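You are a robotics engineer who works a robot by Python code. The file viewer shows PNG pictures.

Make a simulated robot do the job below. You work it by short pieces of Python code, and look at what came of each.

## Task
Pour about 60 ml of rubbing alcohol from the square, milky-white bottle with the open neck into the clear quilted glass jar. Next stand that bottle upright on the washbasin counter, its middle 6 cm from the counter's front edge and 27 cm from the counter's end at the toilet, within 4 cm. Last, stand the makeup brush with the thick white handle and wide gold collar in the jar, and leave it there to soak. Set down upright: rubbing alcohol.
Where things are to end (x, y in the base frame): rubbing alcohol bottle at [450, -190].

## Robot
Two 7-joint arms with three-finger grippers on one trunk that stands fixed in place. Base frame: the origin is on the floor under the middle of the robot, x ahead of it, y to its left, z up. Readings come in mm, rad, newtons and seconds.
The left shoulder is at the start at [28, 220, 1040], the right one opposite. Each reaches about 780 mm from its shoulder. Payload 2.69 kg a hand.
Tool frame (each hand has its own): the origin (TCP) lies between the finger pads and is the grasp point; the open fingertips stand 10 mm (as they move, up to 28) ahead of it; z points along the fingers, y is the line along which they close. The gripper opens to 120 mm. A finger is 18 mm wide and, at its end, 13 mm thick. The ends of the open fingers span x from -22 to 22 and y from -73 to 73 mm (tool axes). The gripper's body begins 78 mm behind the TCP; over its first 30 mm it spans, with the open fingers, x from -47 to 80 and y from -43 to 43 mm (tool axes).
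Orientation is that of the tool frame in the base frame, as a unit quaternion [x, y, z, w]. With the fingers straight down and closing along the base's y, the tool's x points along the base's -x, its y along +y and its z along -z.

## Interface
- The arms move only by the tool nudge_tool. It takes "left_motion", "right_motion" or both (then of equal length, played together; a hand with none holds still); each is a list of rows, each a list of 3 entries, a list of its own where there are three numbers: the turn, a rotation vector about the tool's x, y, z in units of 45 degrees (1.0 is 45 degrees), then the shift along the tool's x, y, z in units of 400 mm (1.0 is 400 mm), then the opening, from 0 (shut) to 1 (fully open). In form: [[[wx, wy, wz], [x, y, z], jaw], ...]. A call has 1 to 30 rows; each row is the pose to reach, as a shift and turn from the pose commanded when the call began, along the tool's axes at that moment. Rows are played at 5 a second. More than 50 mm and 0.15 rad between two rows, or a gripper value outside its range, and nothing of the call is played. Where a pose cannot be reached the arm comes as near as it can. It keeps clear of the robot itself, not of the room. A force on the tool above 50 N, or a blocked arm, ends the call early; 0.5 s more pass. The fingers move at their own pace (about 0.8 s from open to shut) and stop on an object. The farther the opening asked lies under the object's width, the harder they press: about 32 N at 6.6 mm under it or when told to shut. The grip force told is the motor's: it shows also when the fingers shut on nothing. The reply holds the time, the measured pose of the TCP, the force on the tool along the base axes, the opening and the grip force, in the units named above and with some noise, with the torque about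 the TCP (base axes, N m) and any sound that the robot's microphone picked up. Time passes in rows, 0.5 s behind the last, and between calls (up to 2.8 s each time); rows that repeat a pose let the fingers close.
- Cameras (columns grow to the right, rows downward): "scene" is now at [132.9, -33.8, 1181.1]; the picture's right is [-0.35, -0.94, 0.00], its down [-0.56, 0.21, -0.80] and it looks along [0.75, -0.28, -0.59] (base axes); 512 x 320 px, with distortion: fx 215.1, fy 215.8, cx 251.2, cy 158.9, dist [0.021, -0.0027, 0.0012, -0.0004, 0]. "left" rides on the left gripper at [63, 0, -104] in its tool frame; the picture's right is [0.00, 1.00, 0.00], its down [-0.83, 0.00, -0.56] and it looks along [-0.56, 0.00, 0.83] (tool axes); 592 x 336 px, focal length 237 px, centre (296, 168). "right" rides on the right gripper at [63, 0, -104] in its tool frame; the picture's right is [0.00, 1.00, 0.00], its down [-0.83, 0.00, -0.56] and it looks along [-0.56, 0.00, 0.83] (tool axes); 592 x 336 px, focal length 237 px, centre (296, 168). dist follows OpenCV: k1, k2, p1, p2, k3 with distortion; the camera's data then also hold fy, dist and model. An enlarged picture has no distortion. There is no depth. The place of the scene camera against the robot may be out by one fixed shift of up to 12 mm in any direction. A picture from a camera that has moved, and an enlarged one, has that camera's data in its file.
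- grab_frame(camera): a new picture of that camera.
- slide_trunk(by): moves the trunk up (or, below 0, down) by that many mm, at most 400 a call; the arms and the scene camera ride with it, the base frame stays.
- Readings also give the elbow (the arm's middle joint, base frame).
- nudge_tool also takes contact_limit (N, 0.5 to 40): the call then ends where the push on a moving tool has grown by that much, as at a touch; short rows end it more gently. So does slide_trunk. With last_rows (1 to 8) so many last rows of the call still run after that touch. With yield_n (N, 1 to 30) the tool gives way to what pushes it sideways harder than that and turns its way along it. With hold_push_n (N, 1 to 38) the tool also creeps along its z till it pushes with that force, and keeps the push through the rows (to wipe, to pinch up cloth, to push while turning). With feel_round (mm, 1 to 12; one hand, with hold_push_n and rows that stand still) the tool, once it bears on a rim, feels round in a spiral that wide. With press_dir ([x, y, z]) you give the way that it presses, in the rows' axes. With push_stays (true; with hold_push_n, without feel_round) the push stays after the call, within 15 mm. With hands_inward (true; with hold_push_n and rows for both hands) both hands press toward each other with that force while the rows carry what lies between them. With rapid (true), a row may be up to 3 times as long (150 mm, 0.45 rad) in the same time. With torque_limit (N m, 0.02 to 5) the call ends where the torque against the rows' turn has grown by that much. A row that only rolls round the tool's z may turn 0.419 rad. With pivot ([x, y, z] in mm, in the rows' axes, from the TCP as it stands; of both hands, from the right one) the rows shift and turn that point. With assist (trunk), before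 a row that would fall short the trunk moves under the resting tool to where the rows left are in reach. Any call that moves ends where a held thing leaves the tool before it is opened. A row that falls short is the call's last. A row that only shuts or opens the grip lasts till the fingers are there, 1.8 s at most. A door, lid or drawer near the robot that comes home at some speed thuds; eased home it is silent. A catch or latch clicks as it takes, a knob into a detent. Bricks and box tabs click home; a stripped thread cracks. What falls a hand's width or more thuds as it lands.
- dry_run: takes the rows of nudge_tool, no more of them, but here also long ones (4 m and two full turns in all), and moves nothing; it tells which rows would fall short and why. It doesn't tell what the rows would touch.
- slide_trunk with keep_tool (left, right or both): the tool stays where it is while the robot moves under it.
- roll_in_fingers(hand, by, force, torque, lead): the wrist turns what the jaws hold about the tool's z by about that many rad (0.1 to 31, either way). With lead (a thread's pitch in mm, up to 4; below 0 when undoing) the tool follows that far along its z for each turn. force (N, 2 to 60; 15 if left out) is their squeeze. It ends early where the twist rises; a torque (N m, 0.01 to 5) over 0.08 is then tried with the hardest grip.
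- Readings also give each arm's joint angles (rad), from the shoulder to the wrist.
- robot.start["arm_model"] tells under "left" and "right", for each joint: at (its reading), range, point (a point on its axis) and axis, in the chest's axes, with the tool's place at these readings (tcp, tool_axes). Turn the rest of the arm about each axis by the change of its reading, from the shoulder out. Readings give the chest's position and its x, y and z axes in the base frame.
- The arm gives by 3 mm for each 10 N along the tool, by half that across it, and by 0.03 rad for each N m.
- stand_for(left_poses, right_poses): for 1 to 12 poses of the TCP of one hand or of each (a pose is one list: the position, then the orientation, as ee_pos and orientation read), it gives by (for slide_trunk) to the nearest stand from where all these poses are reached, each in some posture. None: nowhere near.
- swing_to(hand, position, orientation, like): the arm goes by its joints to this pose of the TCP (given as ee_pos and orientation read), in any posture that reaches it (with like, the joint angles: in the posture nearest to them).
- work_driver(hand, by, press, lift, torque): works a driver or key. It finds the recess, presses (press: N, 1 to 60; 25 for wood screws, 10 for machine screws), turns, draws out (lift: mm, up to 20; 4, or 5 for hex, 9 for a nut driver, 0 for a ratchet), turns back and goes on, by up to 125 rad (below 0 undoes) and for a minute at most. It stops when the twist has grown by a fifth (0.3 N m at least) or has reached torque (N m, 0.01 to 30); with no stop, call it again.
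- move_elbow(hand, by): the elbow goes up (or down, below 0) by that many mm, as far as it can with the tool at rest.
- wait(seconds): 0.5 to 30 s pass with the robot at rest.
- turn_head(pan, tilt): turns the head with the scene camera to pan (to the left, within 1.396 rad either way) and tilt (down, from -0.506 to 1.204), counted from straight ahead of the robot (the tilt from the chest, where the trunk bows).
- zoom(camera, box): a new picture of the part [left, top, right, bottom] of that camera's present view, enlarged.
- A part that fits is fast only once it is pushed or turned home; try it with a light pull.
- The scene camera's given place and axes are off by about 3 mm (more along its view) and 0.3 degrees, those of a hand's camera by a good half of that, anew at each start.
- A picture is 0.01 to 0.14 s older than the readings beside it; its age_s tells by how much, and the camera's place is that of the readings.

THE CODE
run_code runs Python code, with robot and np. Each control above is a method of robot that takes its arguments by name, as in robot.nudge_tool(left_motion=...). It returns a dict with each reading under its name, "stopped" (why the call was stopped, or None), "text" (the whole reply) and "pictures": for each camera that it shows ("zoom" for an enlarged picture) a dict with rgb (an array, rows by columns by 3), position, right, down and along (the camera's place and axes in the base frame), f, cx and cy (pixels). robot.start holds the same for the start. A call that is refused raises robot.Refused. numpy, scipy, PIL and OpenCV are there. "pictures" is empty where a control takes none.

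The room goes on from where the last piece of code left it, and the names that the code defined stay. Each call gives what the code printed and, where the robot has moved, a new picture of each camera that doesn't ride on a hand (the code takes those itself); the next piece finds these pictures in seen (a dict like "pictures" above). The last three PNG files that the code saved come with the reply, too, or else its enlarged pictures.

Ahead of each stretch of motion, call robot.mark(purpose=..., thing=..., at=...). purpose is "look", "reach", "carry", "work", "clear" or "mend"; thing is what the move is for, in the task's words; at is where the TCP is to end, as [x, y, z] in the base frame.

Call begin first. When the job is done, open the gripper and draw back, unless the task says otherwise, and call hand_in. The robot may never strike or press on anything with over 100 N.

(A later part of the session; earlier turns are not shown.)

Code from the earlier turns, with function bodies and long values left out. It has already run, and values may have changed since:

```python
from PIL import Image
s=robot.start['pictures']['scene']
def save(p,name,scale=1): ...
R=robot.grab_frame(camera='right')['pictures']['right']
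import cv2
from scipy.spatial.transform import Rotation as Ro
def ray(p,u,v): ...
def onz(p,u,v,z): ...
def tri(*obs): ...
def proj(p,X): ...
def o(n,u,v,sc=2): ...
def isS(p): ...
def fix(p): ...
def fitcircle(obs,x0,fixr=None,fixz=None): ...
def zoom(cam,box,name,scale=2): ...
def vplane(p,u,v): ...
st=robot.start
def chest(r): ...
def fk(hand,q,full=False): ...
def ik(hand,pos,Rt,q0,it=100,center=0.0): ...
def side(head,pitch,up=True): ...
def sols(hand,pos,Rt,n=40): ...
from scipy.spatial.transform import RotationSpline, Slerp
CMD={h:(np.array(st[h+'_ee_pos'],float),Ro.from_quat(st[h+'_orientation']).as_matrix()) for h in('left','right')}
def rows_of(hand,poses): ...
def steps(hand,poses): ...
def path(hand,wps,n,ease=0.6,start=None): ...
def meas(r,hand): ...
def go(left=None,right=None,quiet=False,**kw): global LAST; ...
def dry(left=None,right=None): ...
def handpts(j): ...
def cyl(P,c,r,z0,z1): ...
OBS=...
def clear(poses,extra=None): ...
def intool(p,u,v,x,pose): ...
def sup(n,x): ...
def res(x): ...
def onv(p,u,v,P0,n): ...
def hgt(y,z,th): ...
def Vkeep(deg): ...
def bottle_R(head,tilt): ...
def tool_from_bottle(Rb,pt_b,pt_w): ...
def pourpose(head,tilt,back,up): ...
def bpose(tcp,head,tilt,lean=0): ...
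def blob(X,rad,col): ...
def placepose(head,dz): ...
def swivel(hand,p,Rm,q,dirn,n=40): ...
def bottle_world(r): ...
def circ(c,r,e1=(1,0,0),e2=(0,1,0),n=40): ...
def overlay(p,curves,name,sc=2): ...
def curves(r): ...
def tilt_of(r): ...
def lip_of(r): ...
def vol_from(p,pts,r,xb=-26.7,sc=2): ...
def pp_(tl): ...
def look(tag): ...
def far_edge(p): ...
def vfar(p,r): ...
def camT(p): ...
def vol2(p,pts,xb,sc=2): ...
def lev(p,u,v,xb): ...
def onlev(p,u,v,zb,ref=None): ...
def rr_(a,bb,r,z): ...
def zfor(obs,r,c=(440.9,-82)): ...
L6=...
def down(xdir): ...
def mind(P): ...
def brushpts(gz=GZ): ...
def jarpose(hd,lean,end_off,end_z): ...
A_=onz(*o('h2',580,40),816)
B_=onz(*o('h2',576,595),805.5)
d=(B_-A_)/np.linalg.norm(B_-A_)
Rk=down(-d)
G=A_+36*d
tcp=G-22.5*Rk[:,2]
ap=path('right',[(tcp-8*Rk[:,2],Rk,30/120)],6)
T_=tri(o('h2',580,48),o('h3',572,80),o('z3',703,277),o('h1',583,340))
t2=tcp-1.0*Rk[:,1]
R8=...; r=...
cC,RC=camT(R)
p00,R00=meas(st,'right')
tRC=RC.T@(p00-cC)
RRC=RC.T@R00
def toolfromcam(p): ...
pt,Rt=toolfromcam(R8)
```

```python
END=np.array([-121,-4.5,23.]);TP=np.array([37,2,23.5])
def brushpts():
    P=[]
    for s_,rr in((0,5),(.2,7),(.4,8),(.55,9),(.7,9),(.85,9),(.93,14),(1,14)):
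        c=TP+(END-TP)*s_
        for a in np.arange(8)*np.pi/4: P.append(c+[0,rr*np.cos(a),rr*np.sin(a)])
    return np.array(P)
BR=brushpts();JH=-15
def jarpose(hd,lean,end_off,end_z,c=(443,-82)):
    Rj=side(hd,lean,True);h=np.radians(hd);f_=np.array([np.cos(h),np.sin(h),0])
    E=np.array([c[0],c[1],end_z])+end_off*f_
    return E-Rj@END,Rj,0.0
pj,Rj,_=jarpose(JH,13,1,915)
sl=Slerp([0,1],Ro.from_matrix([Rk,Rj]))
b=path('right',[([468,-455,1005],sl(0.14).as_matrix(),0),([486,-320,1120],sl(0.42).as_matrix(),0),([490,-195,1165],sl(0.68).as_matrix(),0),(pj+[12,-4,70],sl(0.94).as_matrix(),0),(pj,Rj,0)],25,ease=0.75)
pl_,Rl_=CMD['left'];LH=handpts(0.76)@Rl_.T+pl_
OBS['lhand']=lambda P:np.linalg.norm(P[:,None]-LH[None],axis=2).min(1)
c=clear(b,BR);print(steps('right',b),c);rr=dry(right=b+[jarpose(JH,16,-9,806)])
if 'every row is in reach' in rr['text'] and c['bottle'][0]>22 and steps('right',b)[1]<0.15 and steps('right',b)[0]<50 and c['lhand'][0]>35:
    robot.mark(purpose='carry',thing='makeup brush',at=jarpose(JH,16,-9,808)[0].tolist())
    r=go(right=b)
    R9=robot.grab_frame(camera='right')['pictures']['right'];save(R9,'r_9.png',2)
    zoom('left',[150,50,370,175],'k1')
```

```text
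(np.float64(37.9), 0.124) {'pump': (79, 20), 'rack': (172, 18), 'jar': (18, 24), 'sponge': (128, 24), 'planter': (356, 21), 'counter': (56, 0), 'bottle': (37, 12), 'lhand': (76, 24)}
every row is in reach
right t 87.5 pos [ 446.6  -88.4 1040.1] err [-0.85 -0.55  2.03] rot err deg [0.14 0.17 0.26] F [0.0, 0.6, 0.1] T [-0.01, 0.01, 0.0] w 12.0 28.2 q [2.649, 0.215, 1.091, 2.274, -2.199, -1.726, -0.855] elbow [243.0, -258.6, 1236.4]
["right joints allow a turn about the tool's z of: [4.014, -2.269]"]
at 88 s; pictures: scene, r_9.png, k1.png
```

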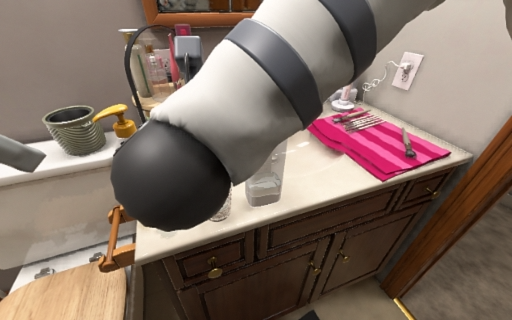

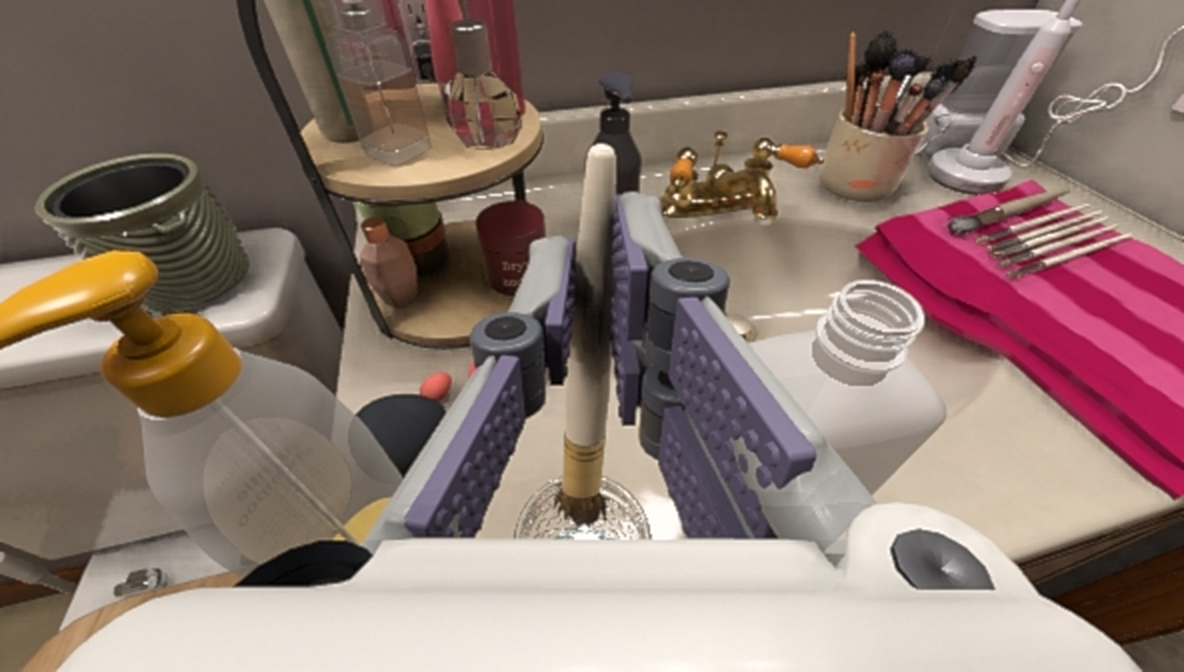

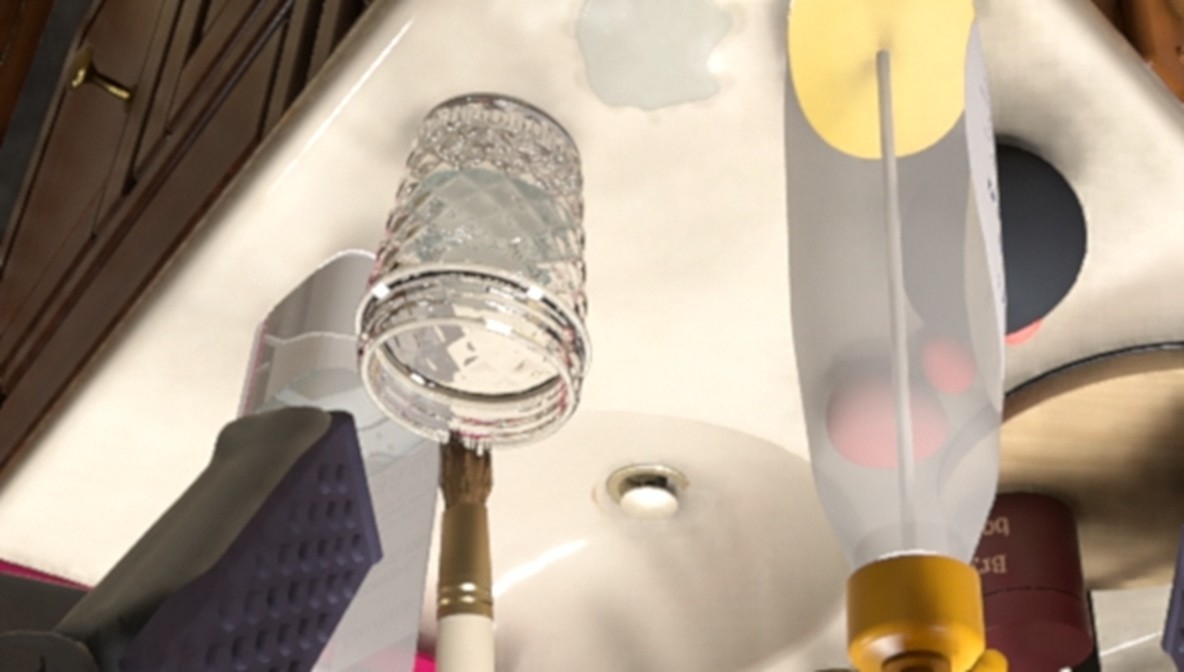

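```python
b=path('right',[jarpose(JH,14,-2,870),jarpose(JH,16,-8,818)],9);print(steps('right',b))
r=go(right=b)
if not r['stopped']:
    r=go(right=[jarpose(JH,16,-9,z) for z in(814,811,808,806,806)],contact_limit=2)
p_,R_=meas(r,'right');print('end',p_+R_@END)
R10=robot.grab_frame(camera='right')['pictures']['right'];save(R10,'r_10.png',2)
zoom('left',[170,55,330,165],'k2')
```

```text
(np.float64(14.0), 0.009)
right t 89.8 pos [444.2 -86.8 940. ] err [-0.77  0.39 -0.65] rot err deg [-0.06 -0.01 -0.  ] F [-0.1, -0.5, -0.5] T [0.0, 0.0, -0.01] w 12.0 28.0 q [2.512, 0.035, 0.88, 2.283, -2.283, -1.707, -0.567] elbow [271.3, -211.7, 1202.1]
["right joints allow a turn about the tool's z of: [3.84, -1.745]"]
right t 90.9 pos [443.3 -86.7 937. ] err [-0.7   0.23  8.35] rot err deg [-0.06 -0.01 -0.  ] F [0.1, 0.2, 0.4] T [0.0, 0.01, 0.01] w 12.0 27.6 q [2.505, 0.028, 0.873, 2.279, -2.288, -1.707, -0.557] elbow [270.9, -203.8, 1201.6]
STOPPED stopped in row 3 (right hand): the force on the tool changed by as much as was asked; the commanded pose now lies on the row's line, as far along as the tool got
["right joints allow a turn about the tool's z of: [3.84, -1.745]", "stopped in row 3 (right hand): the force on the tool changed by as much as was asked; the commanded pose now lies on the row's line, as far along as the tool got"]
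end [433.62 -79.57 814.34]
at 91 s; pictures: scene, r_10.png, k2.png
```

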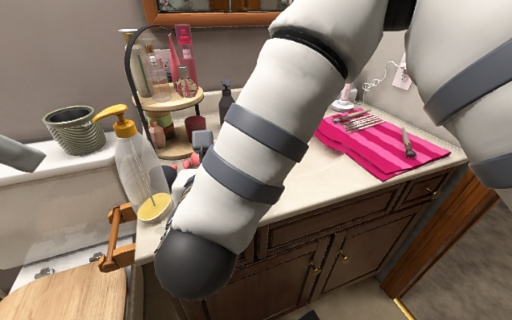

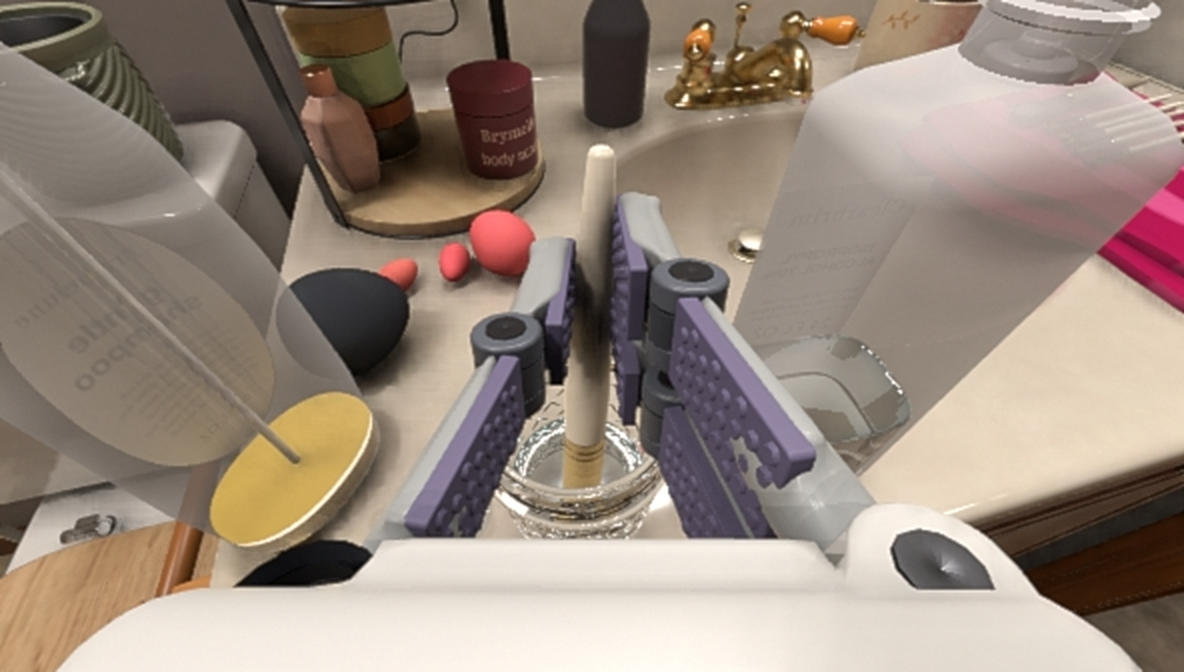

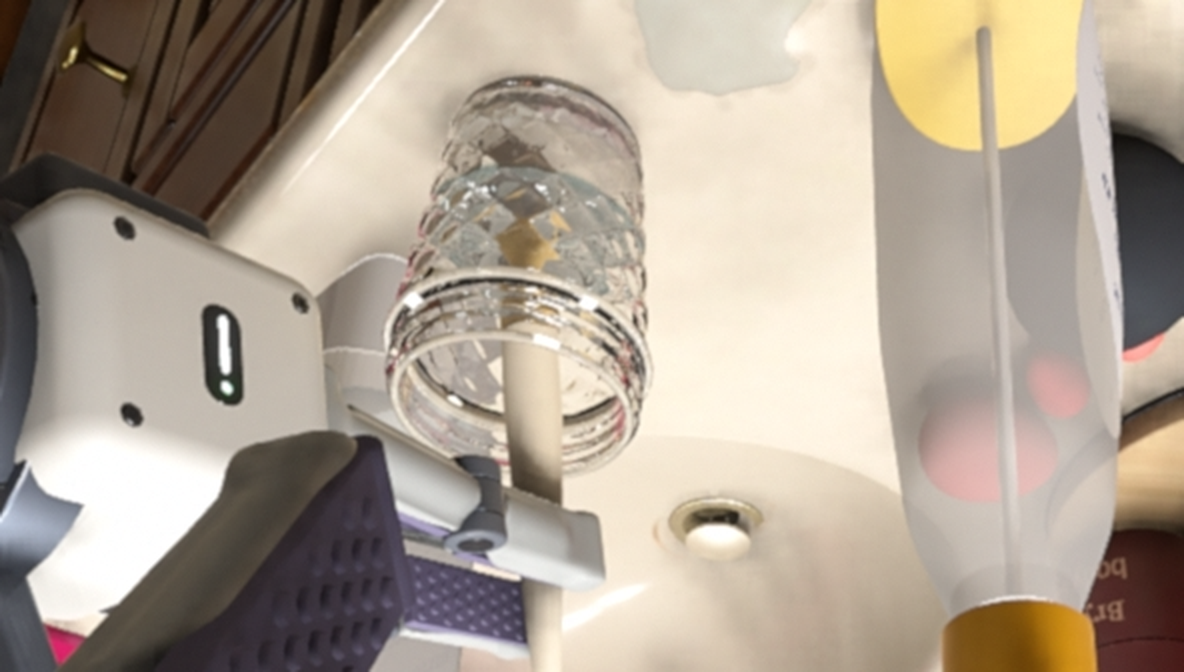

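```python
p0,R0=CMD['right'];JO=34/120
opn=[(p0,R0,16/120),(p0,R0,22/120),(p0,R0,30/120),(p0,R0,JO),(p0,R0,JO)]
wp=[(p0-42*R0[:,2]+[0,0,10],R0,JO),([402,-90,1040],side(-15,30,True),0.4),([395,-190,1120],side(-12,48,True),0.5),([385,-320,1120],side(-10,62,True),0.6)]
ret=path('right',wp,16,ease=0.8,start=(p0,R0,JO))
OBS['brush']=lambda P:np.linalg.norm(P[:,None]-(np.linspace(END,TP,30)@R0.T+p0)[None],axis=2).min(1)-7
c=clear(ret);print(steps('right',opn+ret),c);rr=dry(right=opn+ret)
if 'every row is in reach' in rr['text'] and c['bottle'][0]>22 and c['lhand'][0]>25:
    robot.mark(purpose='clear',thing='makeup brush',at=[385,-320,1120])
    r=go(right=opn+ret)
    zoom('scene',[150,100,342,230],'m1')
    zoom('left',[170,55,330,165],'m2')
    save(robot.grab_frame(camera='scene')['pictures']['scene'],'m3.png',3)
```

```text
(np.float64(38.0), 0.113) {'pump': (68, 0), 'rack': (195, 0), 'jar': (17, 0), 'sponge': (117, 0), 'planter': (340, 0), 'counter': (116, 0), 'bottle': (30, 0), 'lhand': (83, 3), 'brush': (10, 0)}
every row is in reach
right t 96.5 pos [ 383.9 -319.2 1120.2] err [-1.1  0.8  0.2] rot err deg [ 0.15 -0.14 -0.13] F [-0.5, 0.5, -0.2] T [-0.01, 0.0, 0.04] w 74.7 0.0 q [2.784, 1.091, 1.45, 1.85, -1.361, -1.827, -2.225] elbow [128.5, -467.5, 1165.6]
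["right joints allow a turn about the tool's z of: [5.236, -0.698]"]
at 97 s; pictures: scene, m1.png, m2.png, m3.png
```

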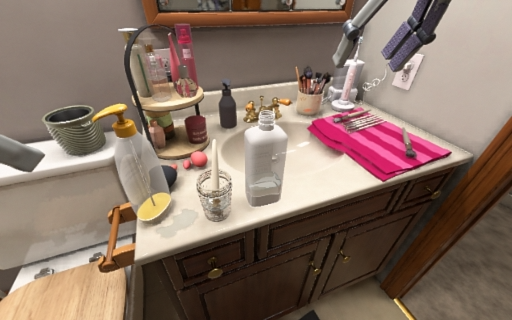

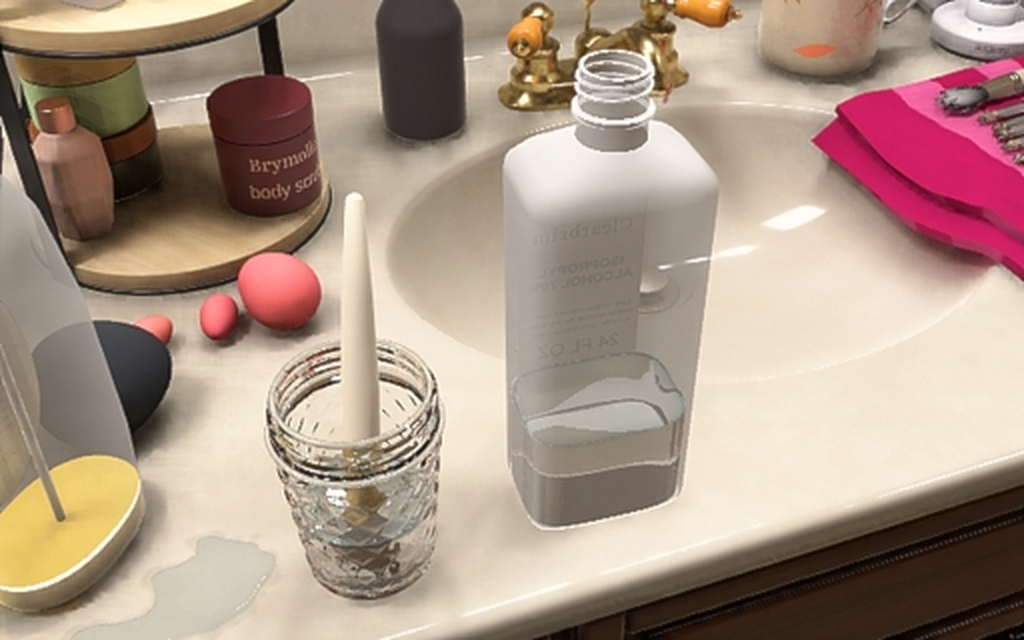

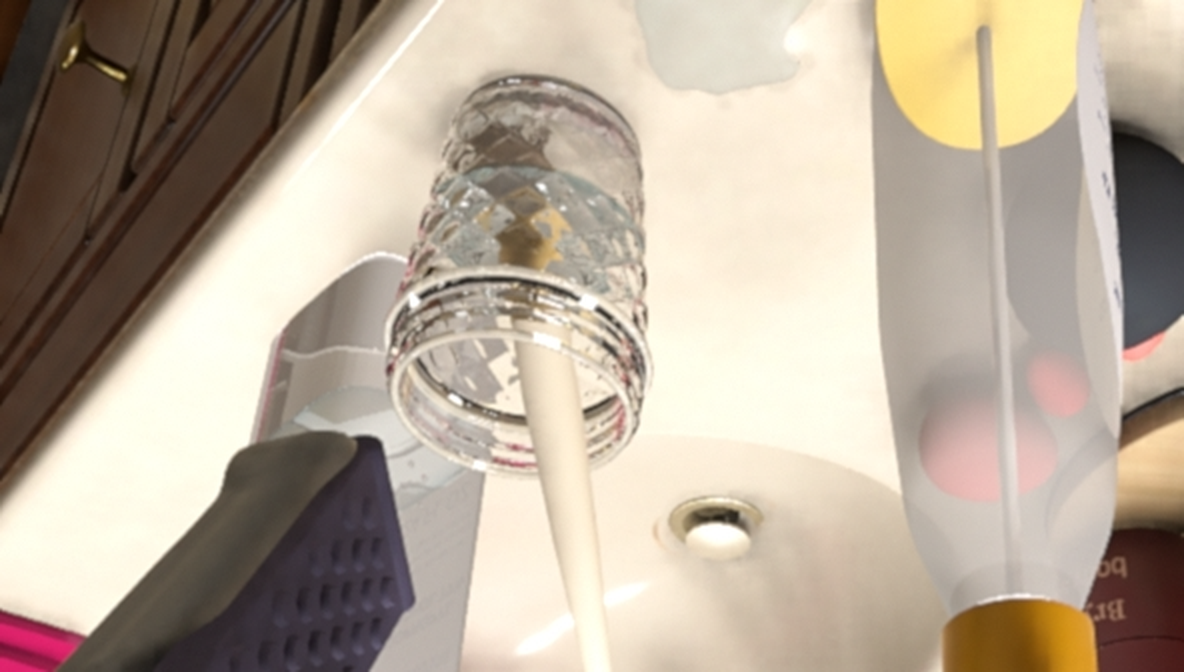

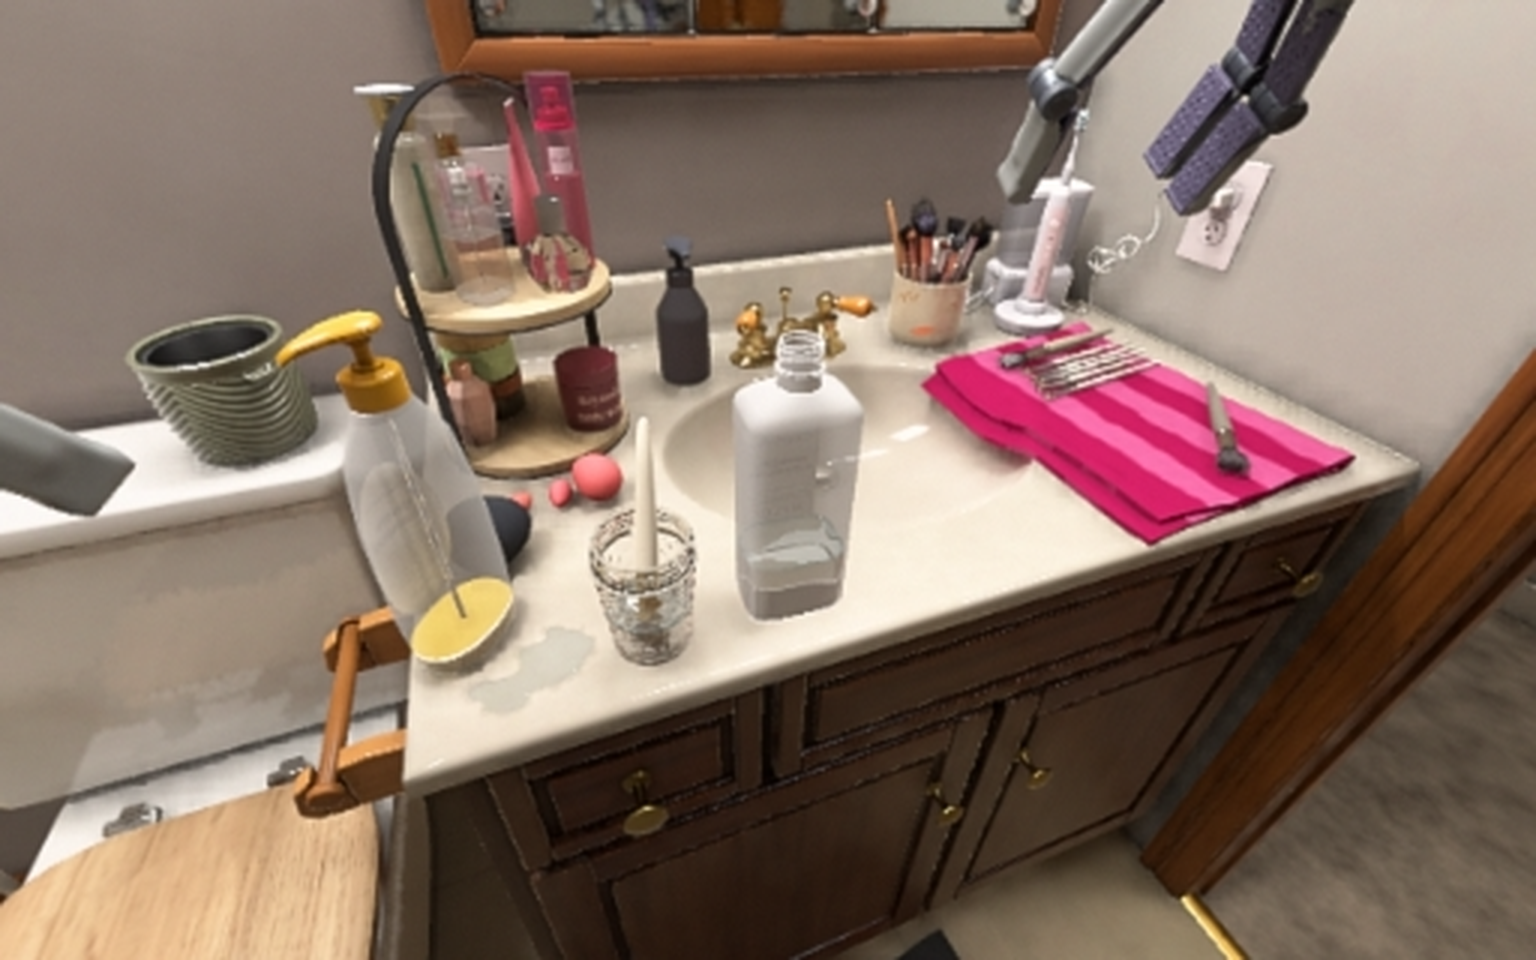

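```python
print('bottle mouth',onz(*o('m1',615,70),1013.7),tri(o('m1',615,70),(L6,399/2,409/2)))
E=robot.grab_frame(camera='scene')['pictures']['scene']
a=cv2.GaussianBlur(s['rgb'].astype(float),(0,0),1);b=cv2.GaussianBlur(E['rgb'].astype(float),(0,0),1)
df=np.clip(np.abs(a-b).mean(2)*4,0,255).astype(np.uint8);Image.fromarray(cv2.resize(df,None,fx=2,fy=2)).save('diff.png')
zoom('scene',[190,170,290,232],'m4')
```

```text
bottle mouth [ 441.02 -188.25 1013.7 ] (array([ 453.4, -193.9, 1008.1]), [0.6, 0.6])
at 97 s; pictures: diff.png, m4.png
```

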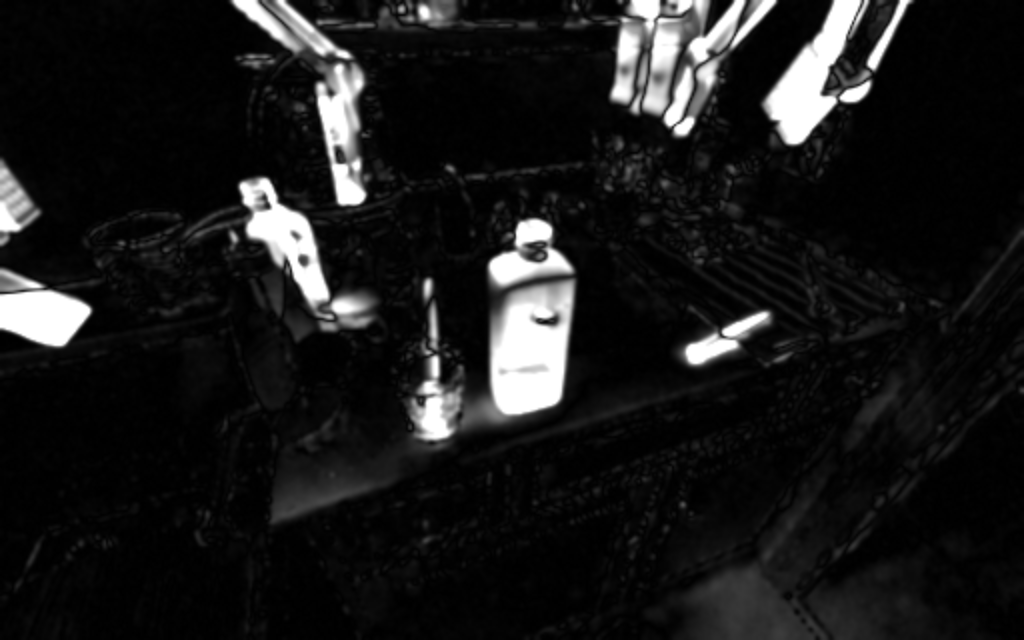

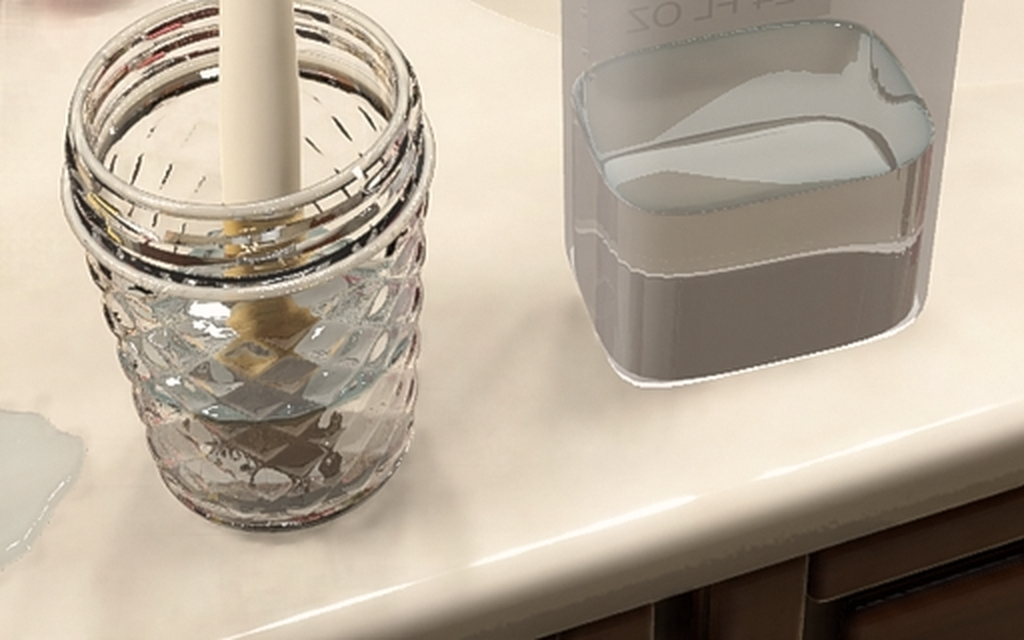

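Request:
hand_in()

```text
Handed in.
```

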